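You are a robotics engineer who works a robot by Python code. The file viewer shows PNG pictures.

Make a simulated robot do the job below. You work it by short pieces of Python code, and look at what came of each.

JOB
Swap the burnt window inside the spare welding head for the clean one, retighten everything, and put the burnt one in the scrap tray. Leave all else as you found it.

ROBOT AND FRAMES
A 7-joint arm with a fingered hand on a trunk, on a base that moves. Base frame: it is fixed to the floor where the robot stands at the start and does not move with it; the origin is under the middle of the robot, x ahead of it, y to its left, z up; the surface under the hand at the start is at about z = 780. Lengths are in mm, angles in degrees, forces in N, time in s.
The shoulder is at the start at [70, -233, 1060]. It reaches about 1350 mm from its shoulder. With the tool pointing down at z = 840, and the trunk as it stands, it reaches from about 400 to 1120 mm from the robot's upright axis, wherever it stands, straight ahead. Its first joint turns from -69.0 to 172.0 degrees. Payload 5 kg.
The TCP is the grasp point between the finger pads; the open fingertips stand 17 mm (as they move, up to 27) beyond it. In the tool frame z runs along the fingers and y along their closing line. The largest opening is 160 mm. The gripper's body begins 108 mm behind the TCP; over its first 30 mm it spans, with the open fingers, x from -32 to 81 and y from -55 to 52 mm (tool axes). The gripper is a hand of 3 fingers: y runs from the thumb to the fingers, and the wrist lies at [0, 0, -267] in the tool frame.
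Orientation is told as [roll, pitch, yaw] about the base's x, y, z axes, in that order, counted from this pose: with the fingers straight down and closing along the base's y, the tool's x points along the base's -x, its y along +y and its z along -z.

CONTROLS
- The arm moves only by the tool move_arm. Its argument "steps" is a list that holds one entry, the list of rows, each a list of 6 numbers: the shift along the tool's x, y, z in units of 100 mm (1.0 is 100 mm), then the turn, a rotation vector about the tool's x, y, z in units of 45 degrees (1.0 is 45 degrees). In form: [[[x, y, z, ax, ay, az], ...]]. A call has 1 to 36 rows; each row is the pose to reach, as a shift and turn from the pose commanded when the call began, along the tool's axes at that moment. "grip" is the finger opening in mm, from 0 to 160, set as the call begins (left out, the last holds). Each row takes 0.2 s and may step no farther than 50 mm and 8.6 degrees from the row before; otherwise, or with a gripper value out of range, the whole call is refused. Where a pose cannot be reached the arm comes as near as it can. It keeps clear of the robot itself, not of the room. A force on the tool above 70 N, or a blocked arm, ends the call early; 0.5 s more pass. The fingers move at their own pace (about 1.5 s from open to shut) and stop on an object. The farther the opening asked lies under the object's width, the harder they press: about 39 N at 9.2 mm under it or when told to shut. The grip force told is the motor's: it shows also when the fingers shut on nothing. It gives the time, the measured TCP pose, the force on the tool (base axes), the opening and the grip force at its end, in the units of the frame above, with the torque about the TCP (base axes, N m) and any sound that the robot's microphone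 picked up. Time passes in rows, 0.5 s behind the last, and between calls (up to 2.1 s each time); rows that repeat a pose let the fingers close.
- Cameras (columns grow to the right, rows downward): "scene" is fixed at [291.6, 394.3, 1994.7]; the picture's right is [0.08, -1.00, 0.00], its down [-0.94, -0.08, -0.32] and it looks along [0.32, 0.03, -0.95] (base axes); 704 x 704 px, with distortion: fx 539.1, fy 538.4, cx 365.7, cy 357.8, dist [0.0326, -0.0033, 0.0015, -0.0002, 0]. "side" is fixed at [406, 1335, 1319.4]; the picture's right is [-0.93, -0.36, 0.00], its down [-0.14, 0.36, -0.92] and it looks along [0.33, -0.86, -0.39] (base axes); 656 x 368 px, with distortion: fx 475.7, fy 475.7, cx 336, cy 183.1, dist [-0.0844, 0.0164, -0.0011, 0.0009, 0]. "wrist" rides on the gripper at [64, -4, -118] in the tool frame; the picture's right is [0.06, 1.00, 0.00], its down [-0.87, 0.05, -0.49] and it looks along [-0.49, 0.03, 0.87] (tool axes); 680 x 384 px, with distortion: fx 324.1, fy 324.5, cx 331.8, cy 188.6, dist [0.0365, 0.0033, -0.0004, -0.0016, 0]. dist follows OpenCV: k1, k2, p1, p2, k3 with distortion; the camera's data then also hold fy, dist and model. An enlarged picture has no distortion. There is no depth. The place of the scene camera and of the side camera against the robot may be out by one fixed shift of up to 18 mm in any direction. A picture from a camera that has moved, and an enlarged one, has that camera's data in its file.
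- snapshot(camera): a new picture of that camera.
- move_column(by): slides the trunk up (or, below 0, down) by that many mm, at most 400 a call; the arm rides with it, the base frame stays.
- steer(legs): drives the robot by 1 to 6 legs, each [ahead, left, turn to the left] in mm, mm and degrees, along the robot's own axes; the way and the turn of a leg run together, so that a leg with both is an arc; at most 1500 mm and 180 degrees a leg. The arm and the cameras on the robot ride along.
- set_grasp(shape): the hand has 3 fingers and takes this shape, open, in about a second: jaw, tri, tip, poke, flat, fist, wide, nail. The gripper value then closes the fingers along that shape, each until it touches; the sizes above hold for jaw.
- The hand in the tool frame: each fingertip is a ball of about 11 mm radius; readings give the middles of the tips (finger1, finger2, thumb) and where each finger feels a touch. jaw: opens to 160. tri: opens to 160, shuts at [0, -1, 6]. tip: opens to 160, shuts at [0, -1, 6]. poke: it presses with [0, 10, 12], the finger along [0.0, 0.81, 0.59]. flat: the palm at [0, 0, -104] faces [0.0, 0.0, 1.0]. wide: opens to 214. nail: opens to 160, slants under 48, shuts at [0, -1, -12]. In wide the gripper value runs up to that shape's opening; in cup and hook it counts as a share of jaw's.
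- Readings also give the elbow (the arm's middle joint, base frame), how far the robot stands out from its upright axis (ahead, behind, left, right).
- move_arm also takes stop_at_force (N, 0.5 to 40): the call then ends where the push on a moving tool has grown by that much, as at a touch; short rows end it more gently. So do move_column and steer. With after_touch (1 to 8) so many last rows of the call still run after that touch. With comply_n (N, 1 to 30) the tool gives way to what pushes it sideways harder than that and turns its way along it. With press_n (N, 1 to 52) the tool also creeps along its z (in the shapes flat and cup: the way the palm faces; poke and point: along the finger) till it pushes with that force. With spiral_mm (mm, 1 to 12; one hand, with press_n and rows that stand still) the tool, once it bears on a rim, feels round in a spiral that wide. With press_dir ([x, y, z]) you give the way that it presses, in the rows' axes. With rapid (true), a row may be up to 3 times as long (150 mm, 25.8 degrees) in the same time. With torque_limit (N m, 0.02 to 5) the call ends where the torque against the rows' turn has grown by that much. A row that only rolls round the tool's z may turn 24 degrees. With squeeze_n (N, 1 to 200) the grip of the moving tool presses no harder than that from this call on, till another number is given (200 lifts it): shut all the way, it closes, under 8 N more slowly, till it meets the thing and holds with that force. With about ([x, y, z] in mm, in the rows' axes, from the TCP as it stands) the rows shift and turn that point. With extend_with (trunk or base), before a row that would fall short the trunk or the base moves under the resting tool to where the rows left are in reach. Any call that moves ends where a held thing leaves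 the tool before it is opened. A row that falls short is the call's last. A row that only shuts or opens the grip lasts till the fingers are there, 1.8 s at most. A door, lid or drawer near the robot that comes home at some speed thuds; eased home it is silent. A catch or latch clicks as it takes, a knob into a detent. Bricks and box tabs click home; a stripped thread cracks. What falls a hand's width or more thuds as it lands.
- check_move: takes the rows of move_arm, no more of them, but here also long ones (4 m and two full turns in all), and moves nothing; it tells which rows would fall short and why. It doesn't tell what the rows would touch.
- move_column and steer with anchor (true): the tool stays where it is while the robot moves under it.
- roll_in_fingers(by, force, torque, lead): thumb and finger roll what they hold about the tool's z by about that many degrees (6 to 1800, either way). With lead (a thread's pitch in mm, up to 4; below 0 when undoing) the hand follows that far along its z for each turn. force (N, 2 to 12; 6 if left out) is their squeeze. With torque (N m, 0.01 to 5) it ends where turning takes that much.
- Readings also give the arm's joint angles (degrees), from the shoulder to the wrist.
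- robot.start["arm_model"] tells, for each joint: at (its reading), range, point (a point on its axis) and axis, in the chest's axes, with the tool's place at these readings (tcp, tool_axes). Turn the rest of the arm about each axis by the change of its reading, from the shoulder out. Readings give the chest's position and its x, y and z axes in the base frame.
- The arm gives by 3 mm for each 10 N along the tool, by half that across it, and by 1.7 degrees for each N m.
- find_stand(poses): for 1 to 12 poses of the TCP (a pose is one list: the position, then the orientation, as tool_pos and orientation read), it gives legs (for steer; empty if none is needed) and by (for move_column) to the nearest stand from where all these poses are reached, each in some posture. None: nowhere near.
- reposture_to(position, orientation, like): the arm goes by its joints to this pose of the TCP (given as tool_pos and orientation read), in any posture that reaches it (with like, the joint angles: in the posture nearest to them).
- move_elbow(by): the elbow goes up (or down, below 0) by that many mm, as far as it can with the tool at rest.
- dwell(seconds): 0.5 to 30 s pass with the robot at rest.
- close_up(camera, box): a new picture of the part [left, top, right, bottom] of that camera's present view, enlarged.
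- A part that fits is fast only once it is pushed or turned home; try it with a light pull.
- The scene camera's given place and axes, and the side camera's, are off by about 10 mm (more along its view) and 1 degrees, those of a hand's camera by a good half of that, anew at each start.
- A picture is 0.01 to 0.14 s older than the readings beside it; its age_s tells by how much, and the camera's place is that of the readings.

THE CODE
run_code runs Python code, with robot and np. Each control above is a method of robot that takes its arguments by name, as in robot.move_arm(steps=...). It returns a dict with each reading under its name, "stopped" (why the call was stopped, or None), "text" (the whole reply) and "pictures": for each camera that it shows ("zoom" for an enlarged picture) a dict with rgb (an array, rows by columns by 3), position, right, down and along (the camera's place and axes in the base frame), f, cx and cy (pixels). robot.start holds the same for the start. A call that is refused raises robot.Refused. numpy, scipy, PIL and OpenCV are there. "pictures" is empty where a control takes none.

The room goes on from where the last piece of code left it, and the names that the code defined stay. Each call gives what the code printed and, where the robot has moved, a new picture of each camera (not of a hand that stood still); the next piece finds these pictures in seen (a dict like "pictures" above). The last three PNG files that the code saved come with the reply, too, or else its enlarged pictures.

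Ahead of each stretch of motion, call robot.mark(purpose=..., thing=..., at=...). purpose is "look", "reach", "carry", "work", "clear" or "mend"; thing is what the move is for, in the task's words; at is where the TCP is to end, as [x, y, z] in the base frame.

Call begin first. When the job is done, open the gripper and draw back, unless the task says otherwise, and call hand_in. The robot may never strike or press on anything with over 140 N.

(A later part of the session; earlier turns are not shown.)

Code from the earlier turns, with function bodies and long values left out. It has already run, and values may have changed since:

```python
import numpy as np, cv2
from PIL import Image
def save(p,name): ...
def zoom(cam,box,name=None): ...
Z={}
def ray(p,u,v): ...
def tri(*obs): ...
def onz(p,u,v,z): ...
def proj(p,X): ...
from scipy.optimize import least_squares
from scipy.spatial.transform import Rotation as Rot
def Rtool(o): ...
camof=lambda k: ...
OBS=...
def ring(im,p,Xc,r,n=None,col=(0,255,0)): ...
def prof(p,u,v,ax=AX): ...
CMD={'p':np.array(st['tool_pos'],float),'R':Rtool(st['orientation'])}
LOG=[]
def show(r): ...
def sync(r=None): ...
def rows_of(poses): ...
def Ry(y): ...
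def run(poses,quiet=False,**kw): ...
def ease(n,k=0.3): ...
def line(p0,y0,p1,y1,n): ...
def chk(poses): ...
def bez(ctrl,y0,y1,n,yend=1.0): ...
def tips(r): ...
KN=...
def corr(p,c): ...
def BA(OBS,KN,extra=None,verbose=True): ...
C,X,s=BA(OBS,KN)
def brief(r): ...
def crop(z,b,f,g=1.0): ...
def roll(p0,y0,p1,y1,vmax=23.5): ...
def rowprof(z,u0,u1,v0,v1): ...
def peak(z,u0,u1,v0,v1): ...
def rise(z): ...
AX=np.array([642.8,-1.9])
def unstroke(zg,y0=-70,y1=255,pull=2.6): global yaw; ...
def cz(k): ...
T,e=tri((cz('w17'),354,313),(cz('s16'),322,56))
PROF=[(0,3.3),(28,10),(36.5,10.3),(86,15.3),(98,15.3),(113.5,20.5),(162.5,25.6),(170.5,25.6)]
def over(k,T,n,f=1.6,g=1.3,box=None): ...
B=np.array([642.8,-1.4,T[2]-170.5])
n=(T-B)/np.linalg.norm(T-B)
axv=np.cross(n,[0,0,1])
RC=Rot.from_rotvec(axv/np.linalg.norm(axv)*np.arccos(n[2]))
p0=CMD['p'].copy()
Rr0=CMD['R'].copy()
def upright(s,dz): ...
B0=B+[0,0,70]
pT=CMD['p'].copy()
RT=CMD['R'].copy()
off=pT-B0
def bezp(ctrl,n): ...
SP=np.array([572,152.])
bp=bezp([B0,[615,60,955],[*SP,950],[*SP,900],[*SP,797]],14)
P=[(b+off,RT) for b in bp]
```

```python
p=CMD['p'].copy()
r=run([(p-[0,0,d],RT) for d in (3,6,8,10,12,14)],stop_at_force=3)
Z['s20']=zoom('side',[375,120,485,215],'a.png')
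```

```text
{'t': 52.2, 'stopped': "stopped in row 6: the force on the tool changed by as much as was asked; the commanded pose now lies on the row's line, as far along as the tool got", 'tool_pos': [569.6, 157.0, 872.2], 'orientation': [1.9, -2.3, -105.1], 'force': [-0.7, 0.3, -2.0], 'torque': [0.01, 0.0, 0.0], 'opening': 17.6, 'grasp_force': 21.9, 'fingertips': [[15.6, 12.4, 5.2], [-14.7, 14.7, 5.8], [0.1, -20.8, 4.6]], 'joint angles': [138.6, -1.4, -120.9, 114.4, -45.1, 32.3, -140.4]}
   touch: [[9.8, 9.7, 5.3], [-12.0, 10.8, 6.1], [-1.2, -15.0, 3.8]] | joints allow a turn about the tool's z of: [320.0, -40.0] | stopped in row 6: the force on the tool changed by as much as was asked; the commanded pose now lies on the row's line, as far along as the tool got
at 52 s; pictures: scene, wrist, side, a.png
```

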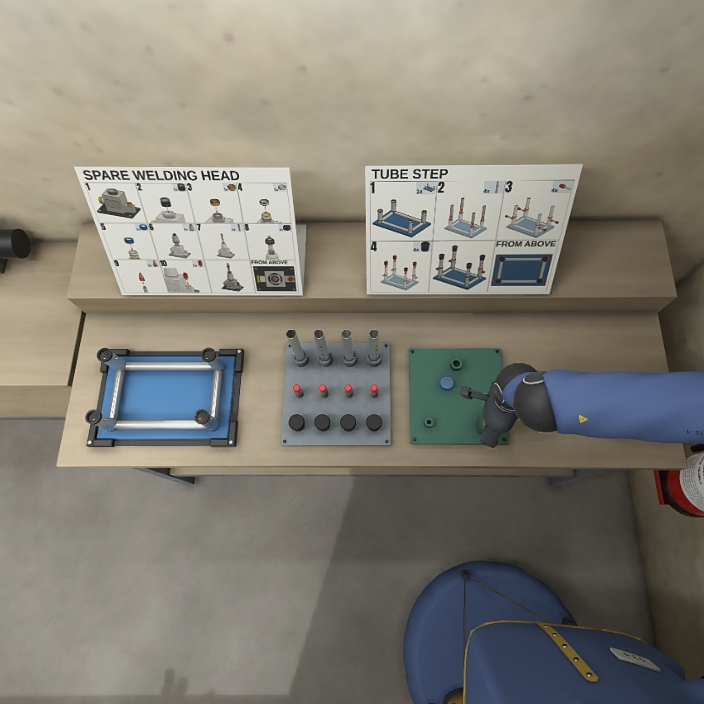

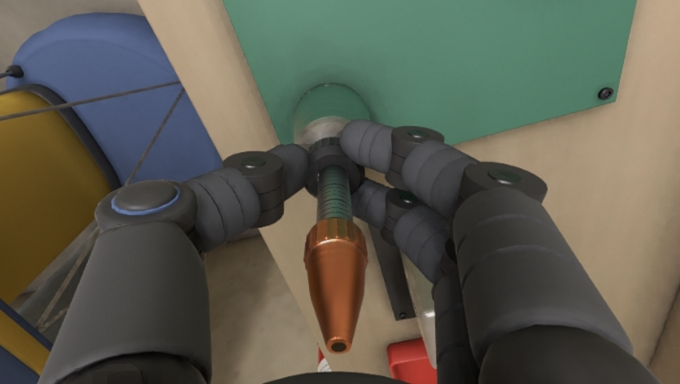

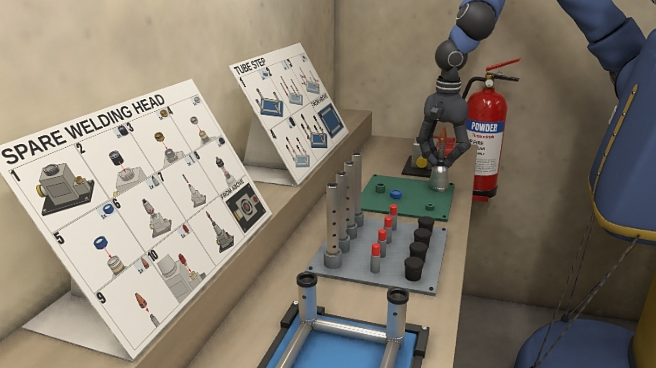

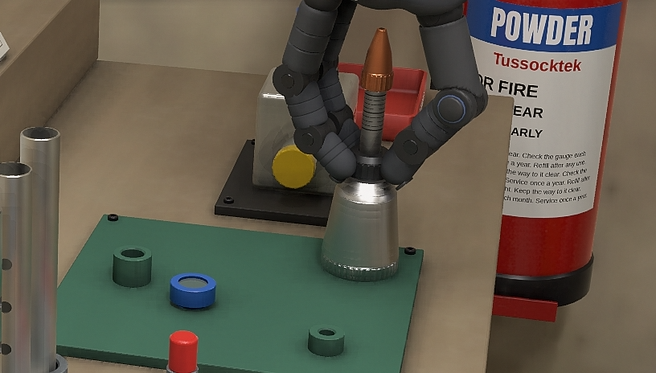

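```python
from scipy.interpolate import BSpline
def spl(ctrl,R0,R1,vmax=34,w=(0,1),k=3,nmin=3):
    c=np.array(ctrl,float);k=min(k,len(c)-1)
    t=np.r_[np.zeros(k),np.linspace(0,1,len(c)-k+1),np.ones(k)]
    d=BSpline(t,c,k)(np.linspace(0,1,400));L=np.r_[0,np.cumsum(np.linalg.norm(np.diff(d,axis=0),axis=1))]
    rv=Rot.from_matrix(R1@R0.T).as_rotvec();ang=np.degrees(np.linalg.norm(rv))
    for n in range(nmin,37):
        s=ease(n,k=min(0.35,3/n));a=np.clip((s-w[0])/(w[1]-w[0]),0,1)
        if np.diff(np.r_[0,s]).max()*L[-1]<=vmax and np.diff(np.r_[0,a]).max()*ang<=8.3: break
    return [(np.array([np.interp(si*L[-1],L,d[:,j]) for j in range(3)]),Rot.from_rotvec(rv*ai).as_matrix()@R0) for si,ai in zip(s,a)]
p=CMD['p'].copy();Rc=CMD['R'].copy()
robot.mark(purpose='clear',thing='cone of the spare welding head',at=list(p+[0,0,115]))
r=run([(p-[0,0,1.2],Rc)]*2,grip=48,quiet=True);brief(r)
YW=170
def tcp_for(c,z,y,off=(0,1.9)):
    R=Ry(y);q=np.array([c[0],c[1],z],float)-R@np.array([off[0],off[1],0]);return q
STK=np.array([642.4,-1.5])
goal=tcp_for(STK,950,YW)
c0=np.array([571.5,154.5])
P=spl([CMD['p'],[*c0,930],[*c0,985],[*c0,1005],[600,95,1005],[*goal[:2],1000],goal],CMD['R'],Ry(YW))
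print(np.round([q[0] for q in P]));chk(P)
```

```text
53.1 None [569.4, 156.6, 869.3] [1.9, -2.3, -105.1] F [0.2, -0.4, 0.1] T [0.01, -0.02, 0.01] op 31.4 0.1 
[[ 570.  157.  880.]
 [ 570.  156.  900.]
 [ 571.  155.  929.]
 [ 571.  155.  959.]
 [ 572.  154.  988.]
 [ 581.  135. 1004.]
 [ 594.  108. 1004.]
 [ 606.   81. 1004.]
 [ 618.   54. 1002.]
 [ 630.   28.  995.]
 [ 640.    7.  977.]
 [ 642.    1.  959.]
 [ 643.    0.  950.]]
every row is in reach
fingertips at the last pose, as now bent (base frame): [[652.0, -31.0, 944.0], [622.0, -28.0, 943.0], [648.0, 33.0, 945.0]]
at 53 s; pictures: scene, wrist, side
```

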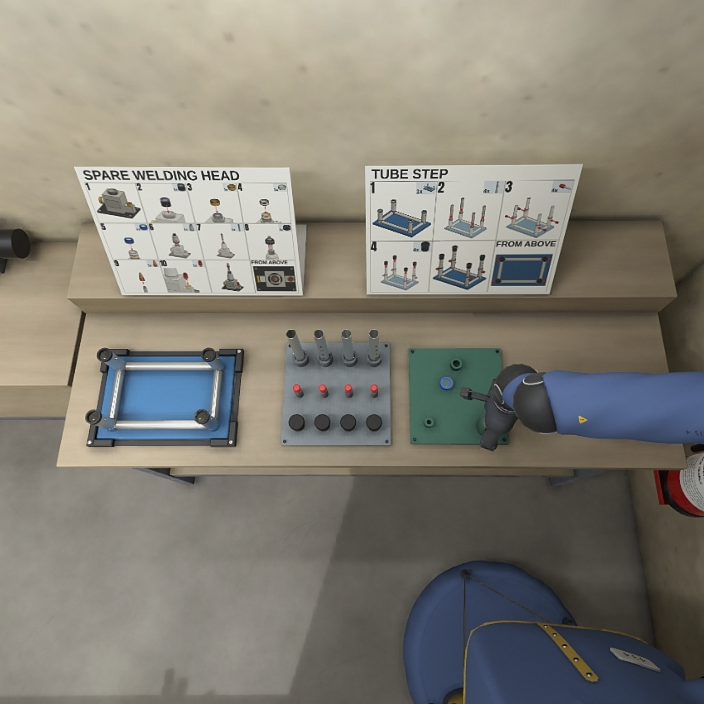

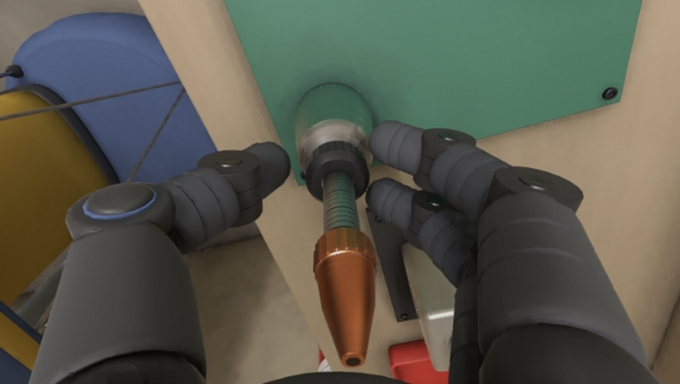

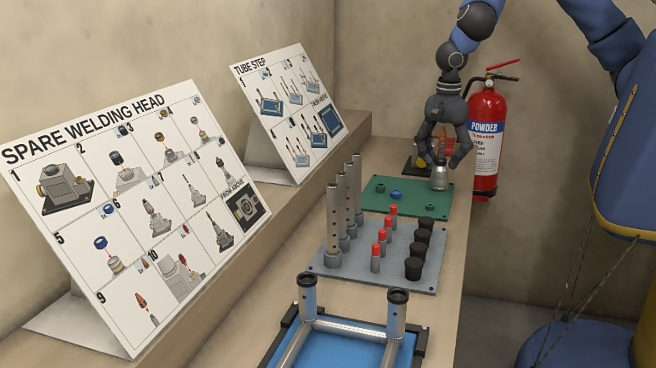

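```python
robot.mark(purpose='reach',thing='burnt window',at=list(tcp_for(STK,923,YW)))
r=run(P,grip=48);R4=r
Z['w19']=zoom('wrist',[240,50,420,170],'a.png')
Z['s21']=zoom('side',[370,100,480,162],'b.png')
Z['c6']=zoom('scene',[430,340,560,460],'c.png')
```

```text
{'t': 56.2, 'stopped': None, 'tool_pos': [642.0, 0.5, 947.6], 'orientation': [-0.1, -0.2, 170.0], 'force': [0.3, 0.6, -0.1], 'torque': [-0.02, 0.02, -0.02], 'opening': 47.2, 'grasp_force': 0.0, 'fingertips': [[15.8, 34.8, 6.3], [-14.8, 35.4, 7.4], [-0.1, -36.1, 6.0]], 'joint angles': [137.5, 18.0, -120.0, 114.2, -59.3, 35.5, -76.0]}
   joints allow a turn about the tool's z of: [250.0, -100.0]
at 56 s; pictures: scene, wrist, side, a.png, b.png, c.png
```

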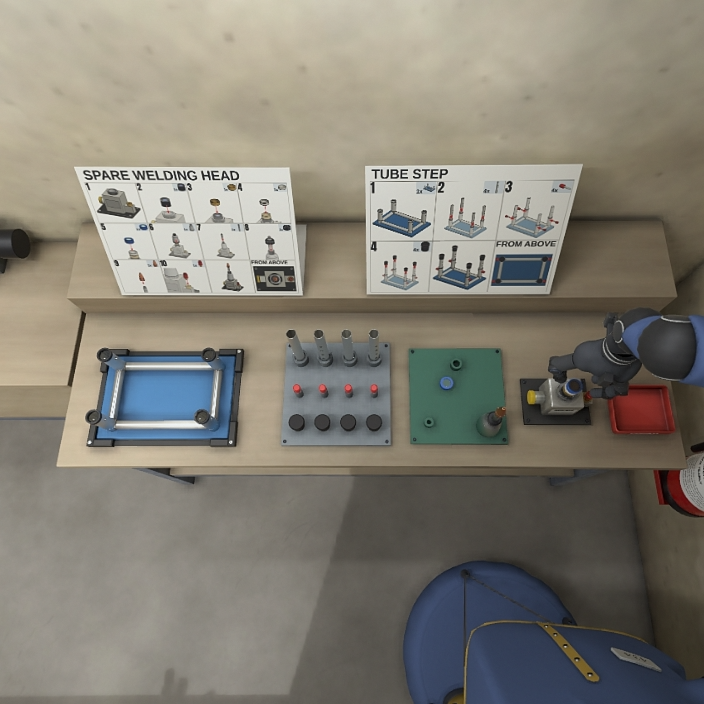

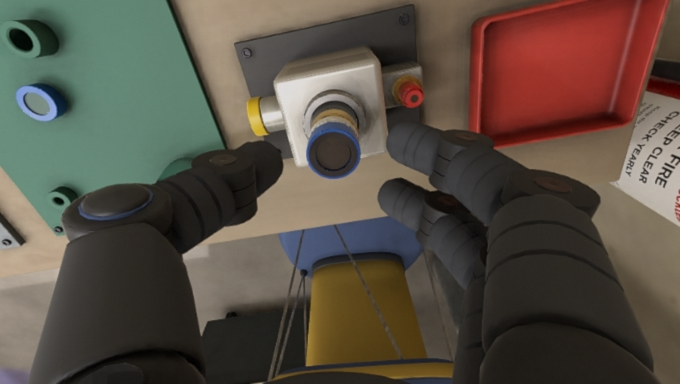

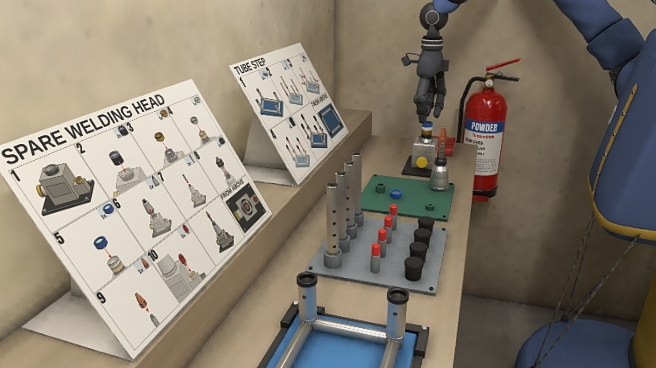

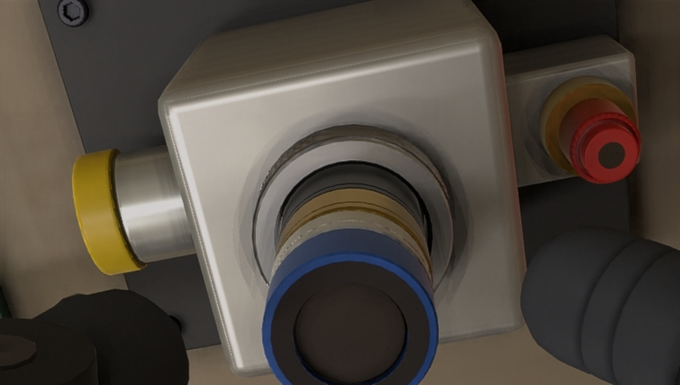

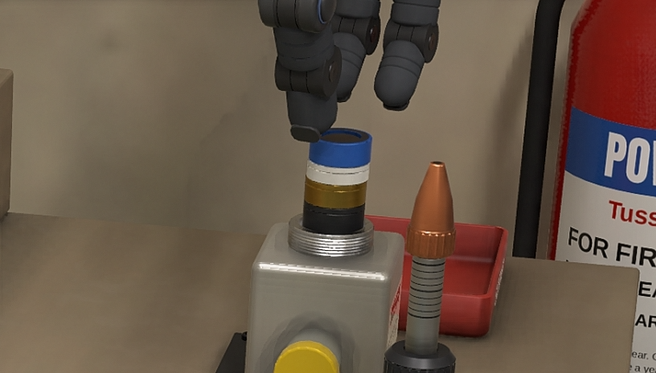

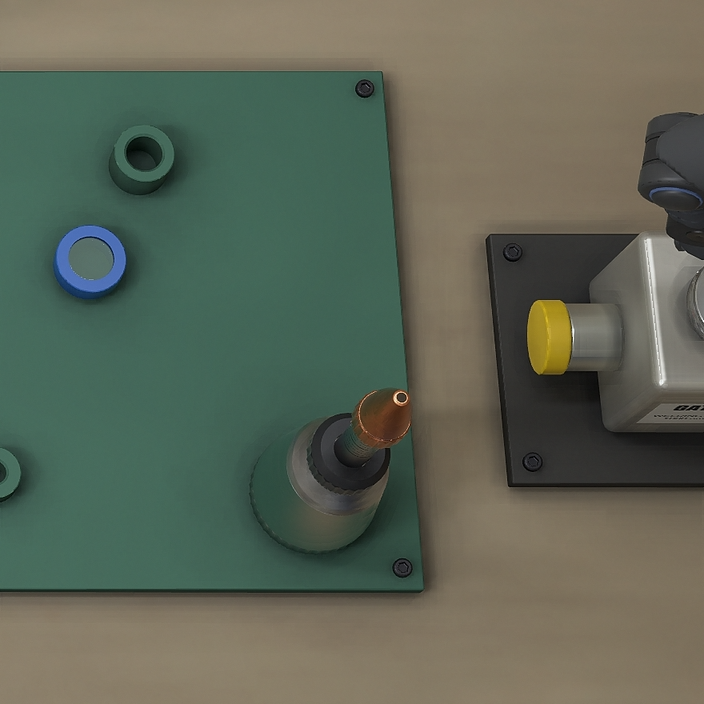

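```python
Z['w20']=zoom('wrist',[244,85,424,187],'a.png')
Z['c7']=zoom('scene',[520,340,630,440],'b.png')
Z['w21']=zoom('wrist',[0,10,190,130],'c.png')
def bluemask(z):
    a=z['rgb'].astype(float);return ((a[...,2]>1.45*a[...,0])&(a[...,2]>1.15*a[...,1])&(a[...,2]>35)).astype(np.uint8)
def silpts(z,near=None):
    m=cv2.morphologyEx(bluemask(z),cv2.MORPH_CLOSE,np.ones((3,3),np.uint8))
    cs,_=cv2.findContours(m,cv2.RETR_EXTERNAL,cv2.CHAIN_APPROX_NONE)
    cs=[c for c in cs if len(c)>60]
    c=max(cs,key=cv2.contourArea) if near is None else min(cs,key=lambda c:np.linalg.norm(c[:,0].mean(0)-near))
    return c[:,0].astype(float)
def cylres(p,pts,c,nv,rad=15.,h=11.7):
    nv=np.array(nv,float);nv/=np.linalg.norm(nv);a=np.cross(nv,[1,.1,0]);a/=np.linalg.norm(a);b=np.cross(nv,a)
    t=np.linspace(0,2*np.pi,180,endpoint=False);cir=rad*(np.cos(t)[:,None]*a+np.sin(t)[:,None]*b)
    Q=np.vstack([c+cir-nv*0.4,c-nv*h+cir])-p['position']
    uv=np.c_[p['cx']+p['f']*(Q@p['right'])/(Q@p['along']),p['cy']+p['f']*(Q@p['down'])/(Q@p['along'])]
    cen=uv.mean(0);d=pts-cen;ang=np.linspace(0,2*np.pi,360,endpoint=False);D=np.c_[np.cos(ang),np.sin(ang)]
    sup=((uv-cen)@D.T).max(0)
    return (d@D.T-sup).max(1)+0.5
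def fitwin(k,c0,zfix=None,sel=None,near=None,rad=15.):
    p=cz(k);pts=silpts(Z[k],near)
    if sel is not None: pts=pts[sel(pts)]
    f=lambda x:cylres(p,pts,np.array([x[0],x[1],x[2] if zfix is None else zfix]),[0,0,1],rad if zfix is None else rad+x[2]-c0[2])
    s=least_squares(f,np.array(c0,float),loss='soft_l1',diff_step=1e-5)
    x=s.x.copy()
    if zfix is not None: print('radius',round(rad+x[2]-c0[2],2));x[2]=zfix
    print(k,x.round(2),'rms',np.sqrt((s.fun**2).mean()).round(2));return x
def intool(Xw,r): return Rtool(r['orientation']).T@(np.array(Xw)-np.array(r['tool_pos']))
w=fitwin('w20',[642,-1,921]);print('tool',intool(w,R4).round(2))
w=fitwin('w20',[642,-1,921],zfix=921.3);print('tool',intool(w,R4).round(2))
print('clean',fitwin('w21',[664,250,803],zfix=803.5))
```

```text
w20 [638.28   0.33 918.77] rms 4.19
tool [-3.54  0.86 28.84]
radius 14.77
w20 [639.37   0.21 921.3 ] rms 4.24
tool [-2.44  0.79 26.31]
radius 14.13
w21 [662.73 251.37 803.5 ] rms 7.12
clean [662.73346763 251.36920792 803.5       ]
at 56 s; pictures: a.png, b.png, c.png
```

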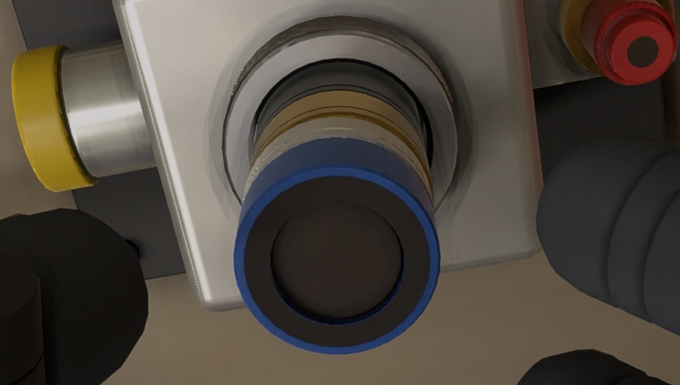

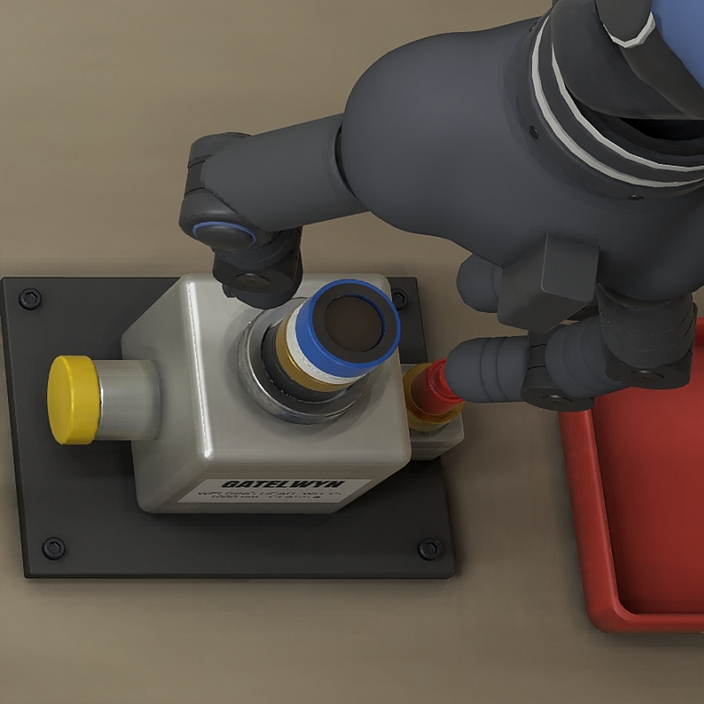

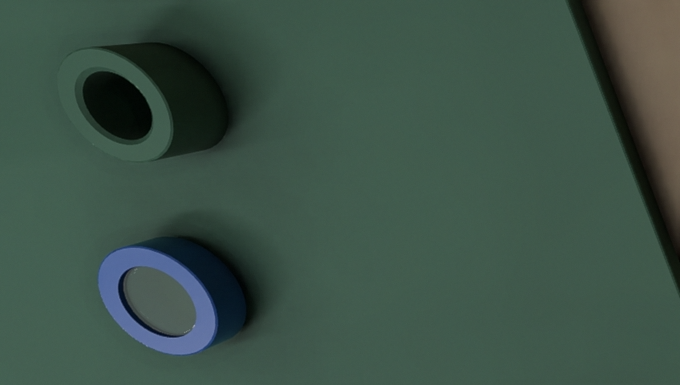

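```python
Z['w22']=zoom('wrist',[230,0,440,118],'a.png')
def overwin(k,c,f=2,g=1.5,rad=15,extra=()):
    p=cz(k);im=np.clip(Z[k]['rgb']*g,0,255).astype(np.uint8)
    im=cv2.resize(im,None,fx=f,fy=f,interpolation=cv2.INTER_CUBIC)
    q=dict(p);q['f']=p['f']*f;q['cx']=(p['cx']+.5)*f-.5;q['cy']=(p['cy']+.5)*f-.5
    for dz,rr in ((-.4,rad),(-11.7,rad))+tuple(extra): ring(im,q,np.array(c)+[0,0,dz],rr)
    return im
im=overwin('w20',[639.37,.21,921.3],rad=14.77)
for u,v in silpts(Z['w20']): im[int(v*2),int(u*2)]=(255,0,0)
Image.fromarray(im[200:770,380:1000]).resize((1240,1140)).save('b.png')
print([list(l['pictures']) for l in LOG][-3:])
```

```text
[[], [], []]
at 56 s; pictures: a.png, b.png
```

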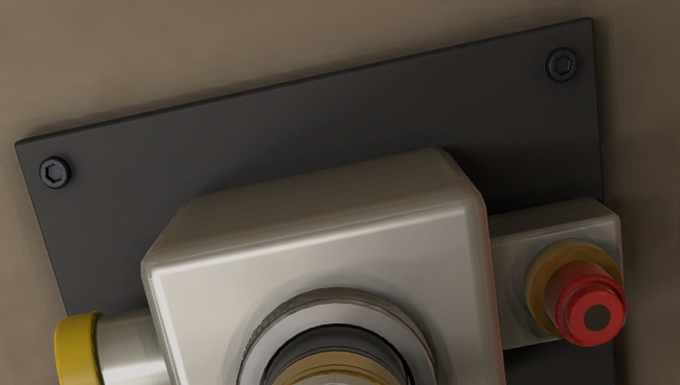

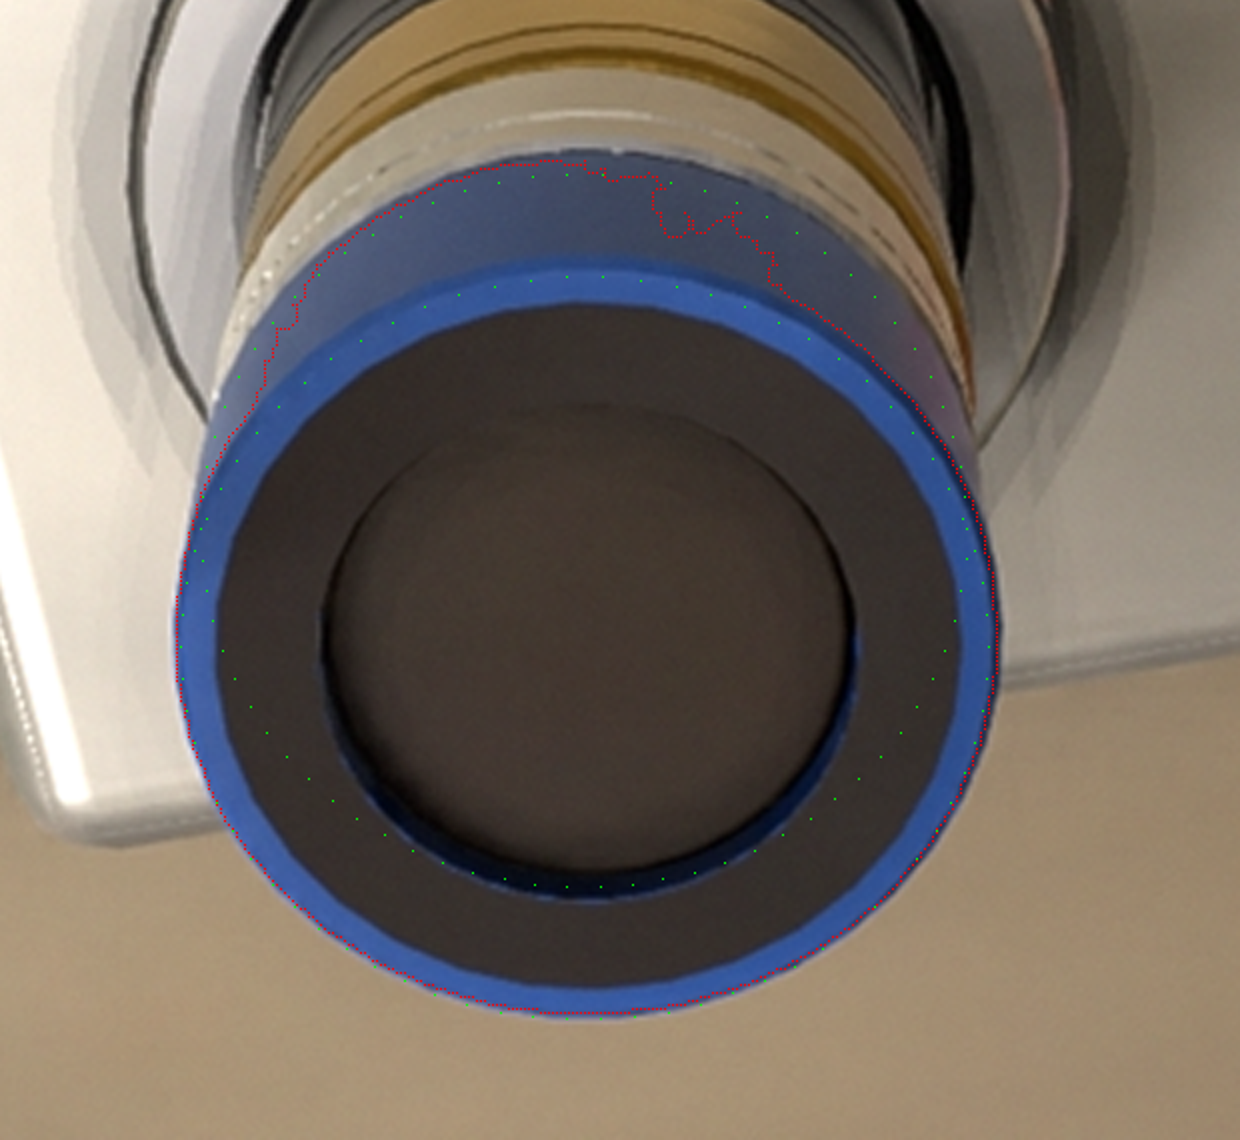

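```python
OBS['hFL']+=[('w22',54,172),('c7',30,298)]
OBS['hFR']+=[('w22',562,64),('c7',401,298)]
OBS['red']+=[('w22',596,318)]
OBS['big']+=[('w21',115,104)]
OBS['win']+=[('w21',157,301)]
OBS['bw']=[('w20',336.8,262.7),('c7',353,322),('s18',341,135.5)]
OBS['ctip']=[('c6',401,397),('s21',437,164)]
VIEW={'w1':0,'w2':0,'w3':0,'w4':0,'w5':0,'W0':0,'w6':1,'w7':1,'w8':1,'w19':2,'w20':2,'w21':2,'w22':2}
KV=[(0,P_,k,u,v,s_) if k in('c3','s4','w4','w5') else (1,P_,k,u,v,s_) for P_,k,u,v,s_ in KN]
def BA2():
    names=list(OBS);nv=max(VIEW.values())+1
    X0=np.array([tri(*[(cz(k),u,v) for k,u,v in OBS[n]])[0] for n in names])
    used=sorted({o[0] for n in names for o in OBS[n]}|{k[2] for k in KV})
    o=21+6*nv
    def res(x):
        Cc=x[:21].reshape(3,7);V=x[21:o].reshape(nv,6);Xx=x[o:].reshape(-1,3);r=[];cc={}
        for k in used:
            q=corr(Z[k],Cc[camof(k)])
            if k in VIEW:
                vv=V[VIEW[k]];Rv=Rot.from_rotvec(np.radians(vv[3:])).as_matrix()
                q['position']=q['position']+vv[:3]
                for a in ('right','down','along'): q[a]=Rv@q[a]
            cc[k]=q
        for n,P_ in zip(names,Xx):
            for k,u,v in OBS[n]: r+=list((proj(cc[k],P_)-[u,v])/1.2)
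        for vi,P_,k,u,v,s_ in KV: r+=list((proj(cc[k],P_+V[vi][:3])-[u,v])/(s_*1.5))
        r+=list(Cc[0]/[14,14,18,1,1,1,1])+list(Cc[1]/[14,14,18,1,1,1,1])+list(Cc[2]/[5,5,15,.6,.6,.6,1])
        r+=list((V/[.8,.8,.8,.12,.12,.12]).ravel())
        D=dict(zip(names,Xx))
        for g in (['hFL','hFR','hNL','hNR'],['mFR','mFL','mNR','mNL']):
            zs=np.array([D[a][2] for a in g]);r+=list((zs-zs.mean())/0.3)
        r+=list((np.mean([D[a][:2] for a in ['hFL','hFR','hNL','hNR']],0)-D['tip'][:2])/0.5)
        return np.array(r)
    s=least_squares(res,np.r_[C.ravel(),np.zeros(6*nv),X0.ravel()])
    print('cost',s.cost);print(s.x[:21].reshape(3,7).round(2));print(s.x[21:o].reshape(nv,6).round(2))
    Xx=dict(zip(names,s.x[o:].reshape(-1,3)))
    for n in names: print(n,Xx[n].round(1))
    return s.x[:21].reshape(3,7),Xx,s
C,X,s=BA2()
print('window in tool',intool(onz(cz('w20'),336.8,262.7,X['bw'][2]),R4).round(2))
print(s.fun.round(1))
```

```text
cost 21.367970037863547
[[  7.99  -6.66 -10.72   0.51  -0.97   0.31   0.14]
 [  4.6   13.84   6.7   -0.4   -0.17  -0.     0.22]
 [ -0.18   4.71 -21.18  -0.19  -0.14   0.04  -0.05]]
[[-0.24  0.75 -0.3  -0.06  0.09 -0.03]
 [ 0.27 -0.57  0.27 -0.09 -0.01 -0.05]
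 [-0.02 -0.15  0.04 -0.06  0.02  0.07]]
tip [ 642.4   -1.1 1037.1]
hFL [683.1  68.2 791.3]
hFR [693.3 -63.4 791.3]
hNL [591.7  61.3 791.3]
hNR [601.4 -69.5 791.4]
red [646.7 -58.6 853.6]
mFR [753.1 131.4 791.5]
mFL [738.2 331.9 791.4]
mNR [542.7 115.9 791.4]
mNL [527.6 316.4 791.4]
big [710.  229.5 808.8]
small [567.9 286.2 800.3]
win [662.5 249.7 804.6]
bw [640.7   0.  922.9]
ctip [571.3 153.3 958.5]
window in tool [-1.08  0.35 24.7 ]
[-0.4 -0.1  0.2 -0.2  0.1  0.  -0.   0.3 -0.3  0.2  0.1  0.1  0.2 -0.4 -0.   0.9 -0.5 -1.   0.4 -0.   0.2 -0.   0.2  0.  -0.4  0.2  1.6 -0.4 -0.1  0.5  0.6
 -0.2 -1.9 -0.4  0.2  0.4 -0.2  1.3 -0.2 -1.3  0.7  0.1 -1.   0.4 -0.7  0.2  0.1 -0.6  1.   0.4  0.4  0.1 -0.3 -0.1  0.1 -0.  -0.  -0.1 -0.1 -0.3 -0.   0.7
  0.2  0.   0.2  0.1  0.  -0.2  0.2  0.1 -0.1 -0.2  0.2 -0.2 -0.5 -0.1 -0.4  0.1 -0.3 -0.3  0.1  0.3  0.  -0.   0.   0.   0.1 -0.2 -0.1  0.1  0.3  0.2 -0.1
  0.1 -0.2 -0.1  0.5  0.3 -0.2  0.   0.  -0.   0.   0.  -0.2 -0.1  0.  -0.1 -0.   0.9  0.4  0.5  0.4 -1.  -0.3 -0.2 -0.8 -1.2 -0.7 -1.3  0.2  0.9  0.6  0.
 -0.8  0.9  0.8 -1.3  0.6 -0.5 -0.6  0.5 -1.   0.3  0.1  0.3  1.   0.4 -0.4 -0.2 -0.   0.2 -0.   0.9 -1.4 -0.3 -0.2  0.1 -0.1 -0.3  0.9 -0.4 -0.5  0.8 -0.2
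  0.3 -0.7  0.3 -0.8 -0.1 -0.4 -0.  -0.2  0.1 -0.5  0.1  0.6 -0.  -0.1  0.   0.1  0.2 -0.1  0.  -0.1 -0.1  0.6]
at 56 s; pictures: none, as the robot has not moved
```

```python
im=crop(Z['s18'],[275,115,395,270],7,1.4)
p=cz('s18');f=7;q=dict(p);q['f']=p['f']*f;q['cx']=(p['cx']+.5-275)*f-.5;q['cy']=(p['cy']+.5-115)*f-.5
Image.fromarray(im).save('a.png')
Image.fromarray(crop(Z['c7'],[225,260,415,440],6,1.3)).save('b.png')
Image.fromarray(crop(Z['w20'],[200,0,480,240],4,1.6)).save('c.png')
```

```text
at 56 s; pictures: a.png, b.png, c.png
```

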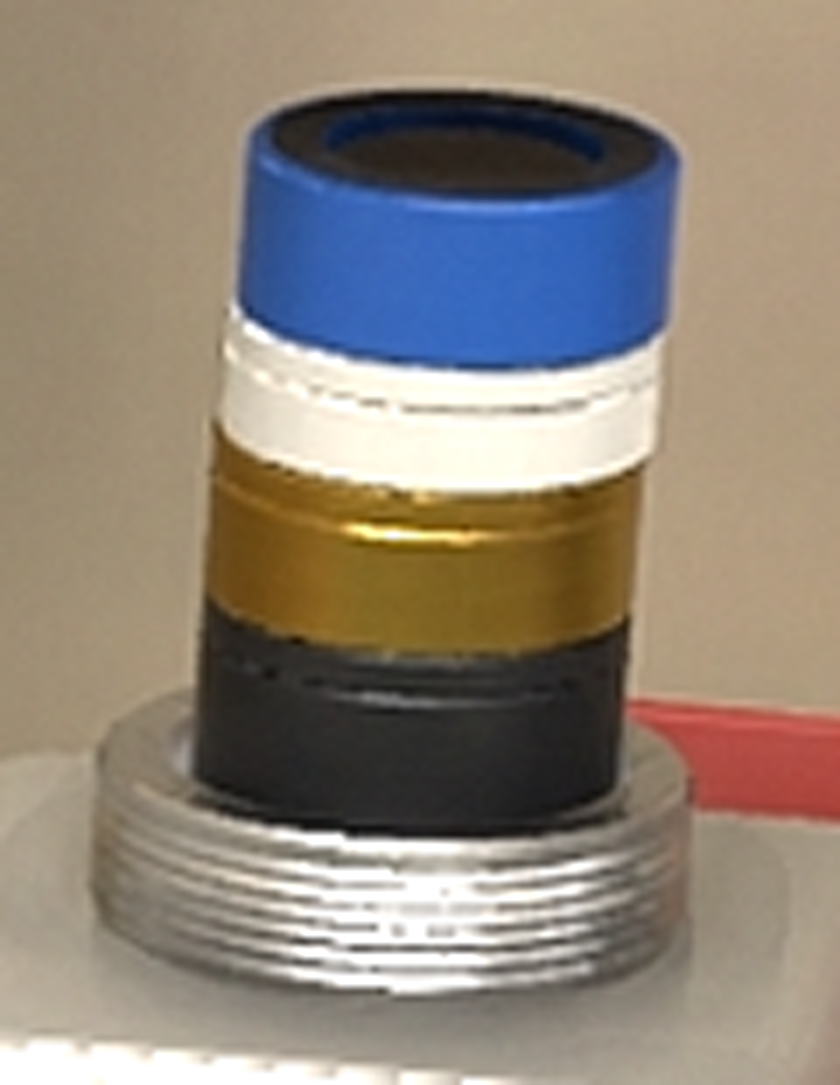

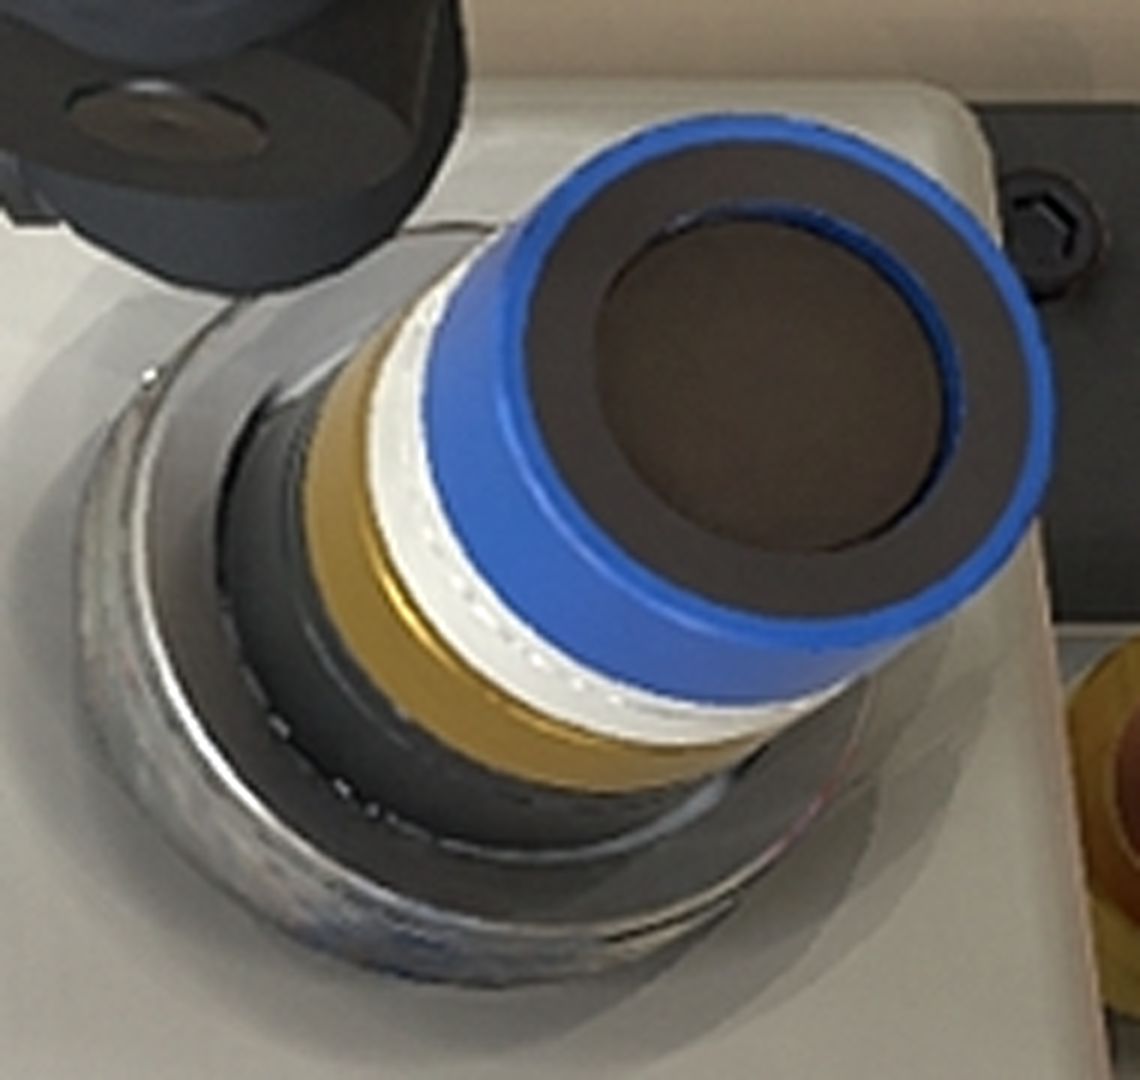

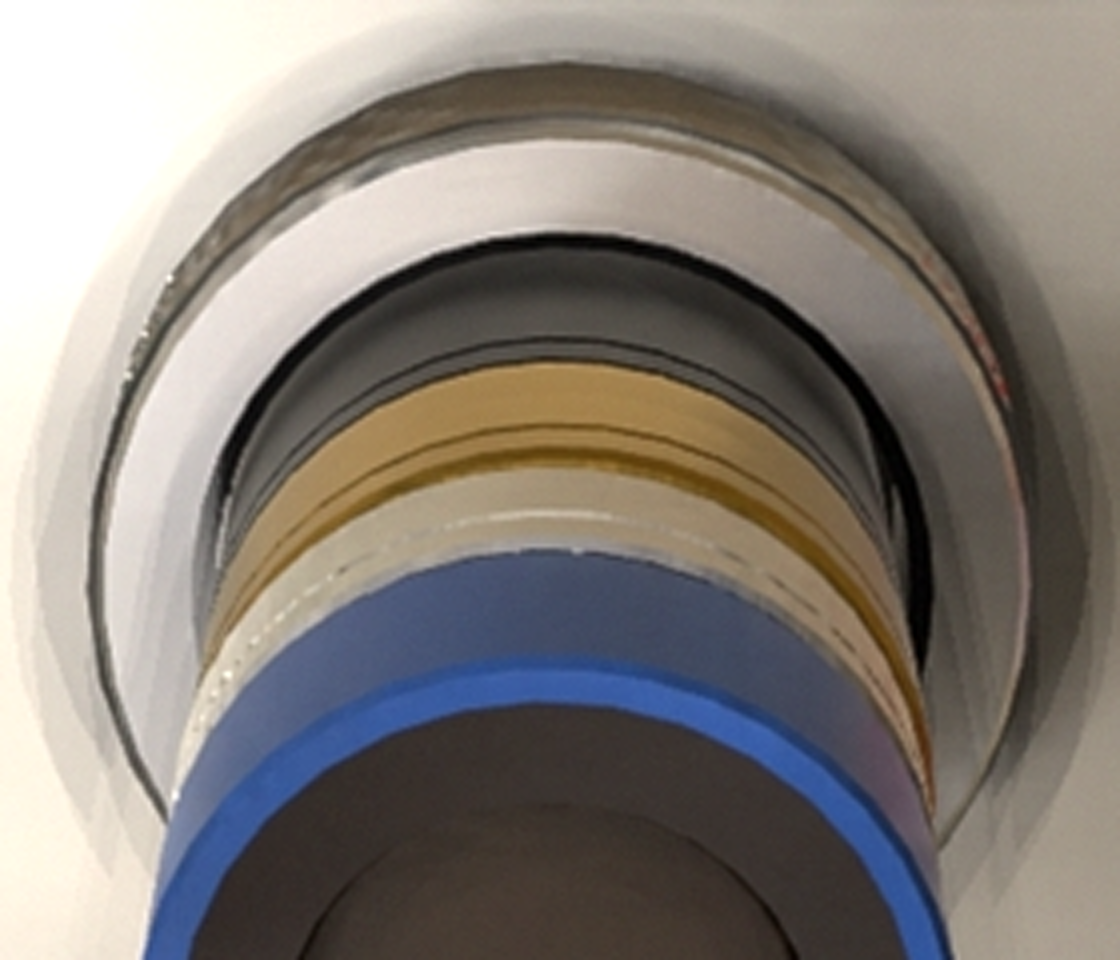

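```python
CMD['p']=np.array([642.2,0.4,947.8])
PW=CMD['p']+Ry(YW)@np.array([-1.08,0.35-1.6,24.7-2.0]);print(PW)
r=run(line(CMD['p'],YW,PW,YW,5),grip=37,quiet=True);brief(r);R5=r
Z['w23']=zoom('wrist',[244,110,424,212],'a.png')
Z['s22']=zoom('side',[370,100,480,162],'b.png')
```

```text
[641.35346785   1.81854972 925.1       ]
57.7 None [642.6, 2.4, 925.7] [-0.1, -0.1, 170.1] F [0.4, 0.0, -0.4] T [0.01, -0.02, 0.0] op 37.9 0.1
at 58 s; pictures: scene, wrist, side, a.png, b.png
```

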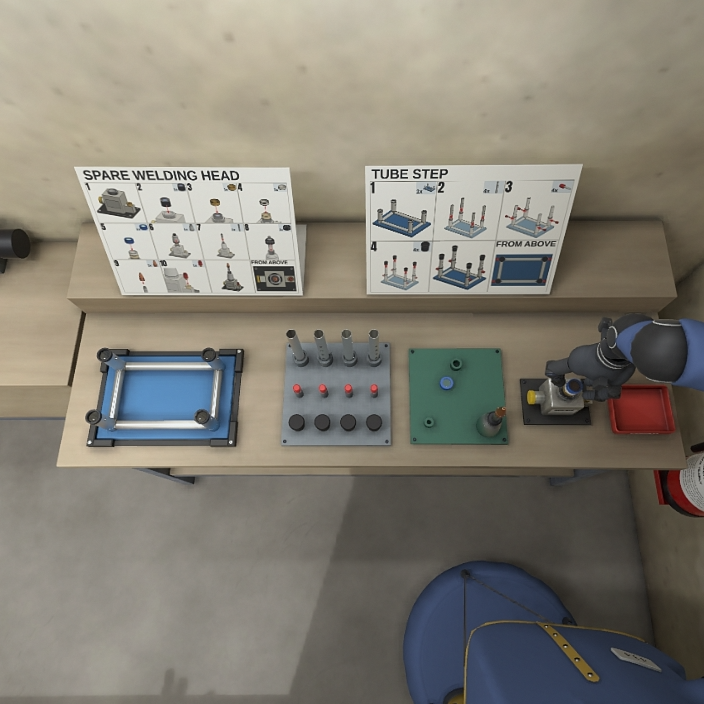

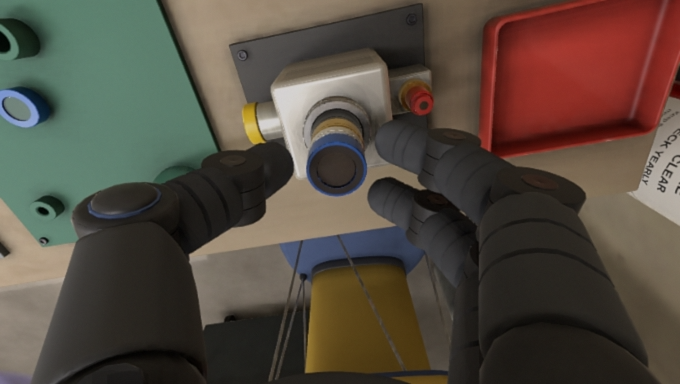

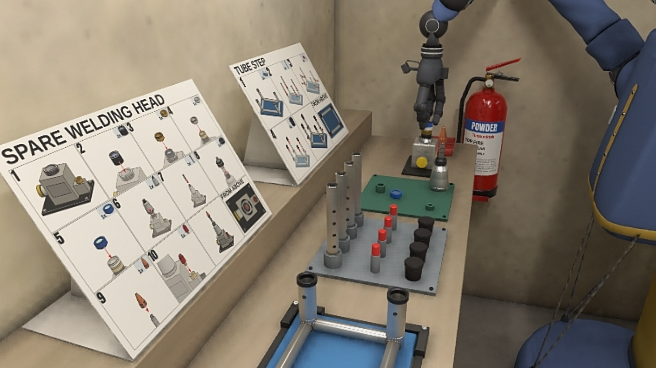

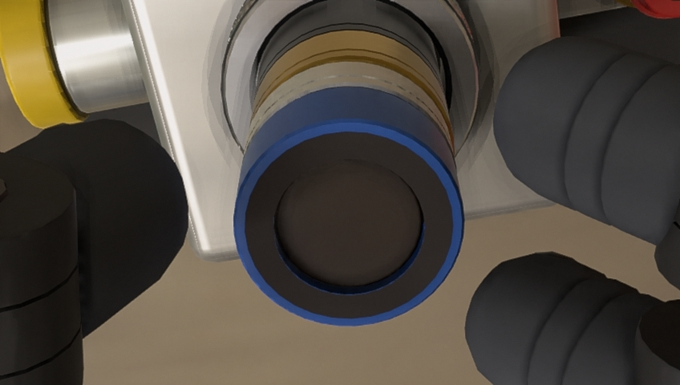

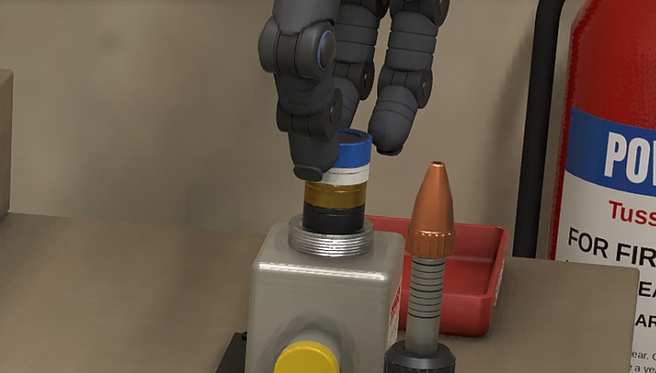

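```python
def toolcam(k,r):
    p=cz(k);R=Rtool(r['orientation']);q=dict(p)
    q['position']=R.T@(p['position']-np.array(r['tool_pos']))
    for a in ('right','down','along'): q[a]=R.T@p[a]
    return q
WC=toolcam('w23',R5);print({a:np.round(WC[a],3) for a in ('position','right','down','along')})
def tcam(k):
    q=dict(WC);p=Z[k];q['f']=p['f']*(1+C[2][6]/100);q['cx']=p['cx'];q['cy']=p['cy'];q['rgb']=p['rgb'];return q
def wint(k,c0=(0,1.6,2),zfix=None,amin=-15,amax=195):
    p=tcam(k);pts=silpts(Z[k],near=proj(p,c0))
    cen=proj(p,c0);a=np.degrees(np.arctan2(pts[:,1]-cen[1],pts[:,0]-cen[0]));a=np.where(a<-90,a+360,a);pts=pts[(a>amin)&(a<amax)]
    f=lambda x:cylres(p,pts,np.array([x[0],x[1],x[2] if zfix is None else zfix]),[0,0,-1],15.)
    s=least_squares(lambda x:f(x-100),np.array(c0,float)+100,loss='cauchy',diff_step=1e-4)
    x=s.x-100
    if zfix is not None: x[2]=zfix
    print(k,'in tool',x.round(2),'med res',np.median(np.abs(s.fun)).round(2));return x
wint('w20',(-1,.3,24.7));wint('w23');wint('w23',zfix=2.0)
robot.mark(purpose='work',thing='burnt window',at=list(PW))
r=run([(PW,Ry(YW))]*5,grip=0,squeeze_n=7);R6=r
Z['w24']=zoom('wrist',[244,110,424,212],'a.png')
Z['s23']=zoom('side',[370,100,480,162],'b.png')
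wint('w24');wint('w24',zfix=2.0)
```

```text
{'position': array([  69.877,   -3.095, -140.551]), 'right': array([0.057, 0.998, 0.   ]), 'down': array([-0.867,  0.05 , -0.496]), 'along': array([-0.495,  0.028,  0.868])}
w20 in tool [-2.59  1.77 23.63] med res 0.23
w23 in tool [-1.56  3.2   2.72] med res 0.24
w23 in tool [-1.11  3.16  2.  ] med res 0.29
{'t': 59.2, 'stopped': None, 'tool_pos': [642.6, 2.5, 925.3], 'orientation': [-0.1, -0.1, 170.1], 'force': [0.8, -0.3, 0.1], 'torque': [-0.02, -0.01, 0.0], 'opening': 20.0, 'grasp_force': 4.9, 'fingertips': [[15.2, 20.6, 5.7], [-15.2, 20.9, 6.1], [0.7, -21.9, 5.1]], 'joint angles': [135.9, 17.8, -120.2, 115.0, -58.7, 33.4, -75.3]}
   mean force: [0.05, -0.38, 0.09] | touch: [[10.6, 12.5, 6.2], [-10.7, 12.9, 6.2], [0.0, -11.2, 5.1]] | joints allow a turn about the tool's z of: [250.0, -100.0]
w24 in tool [-9.69  4.48 18.37] med res 3.4
w24 in tool [-1.45  2.13  2.  ] med res 2.77
at 59 s; pictures: scene, wrist, side, a.png, b.png
```

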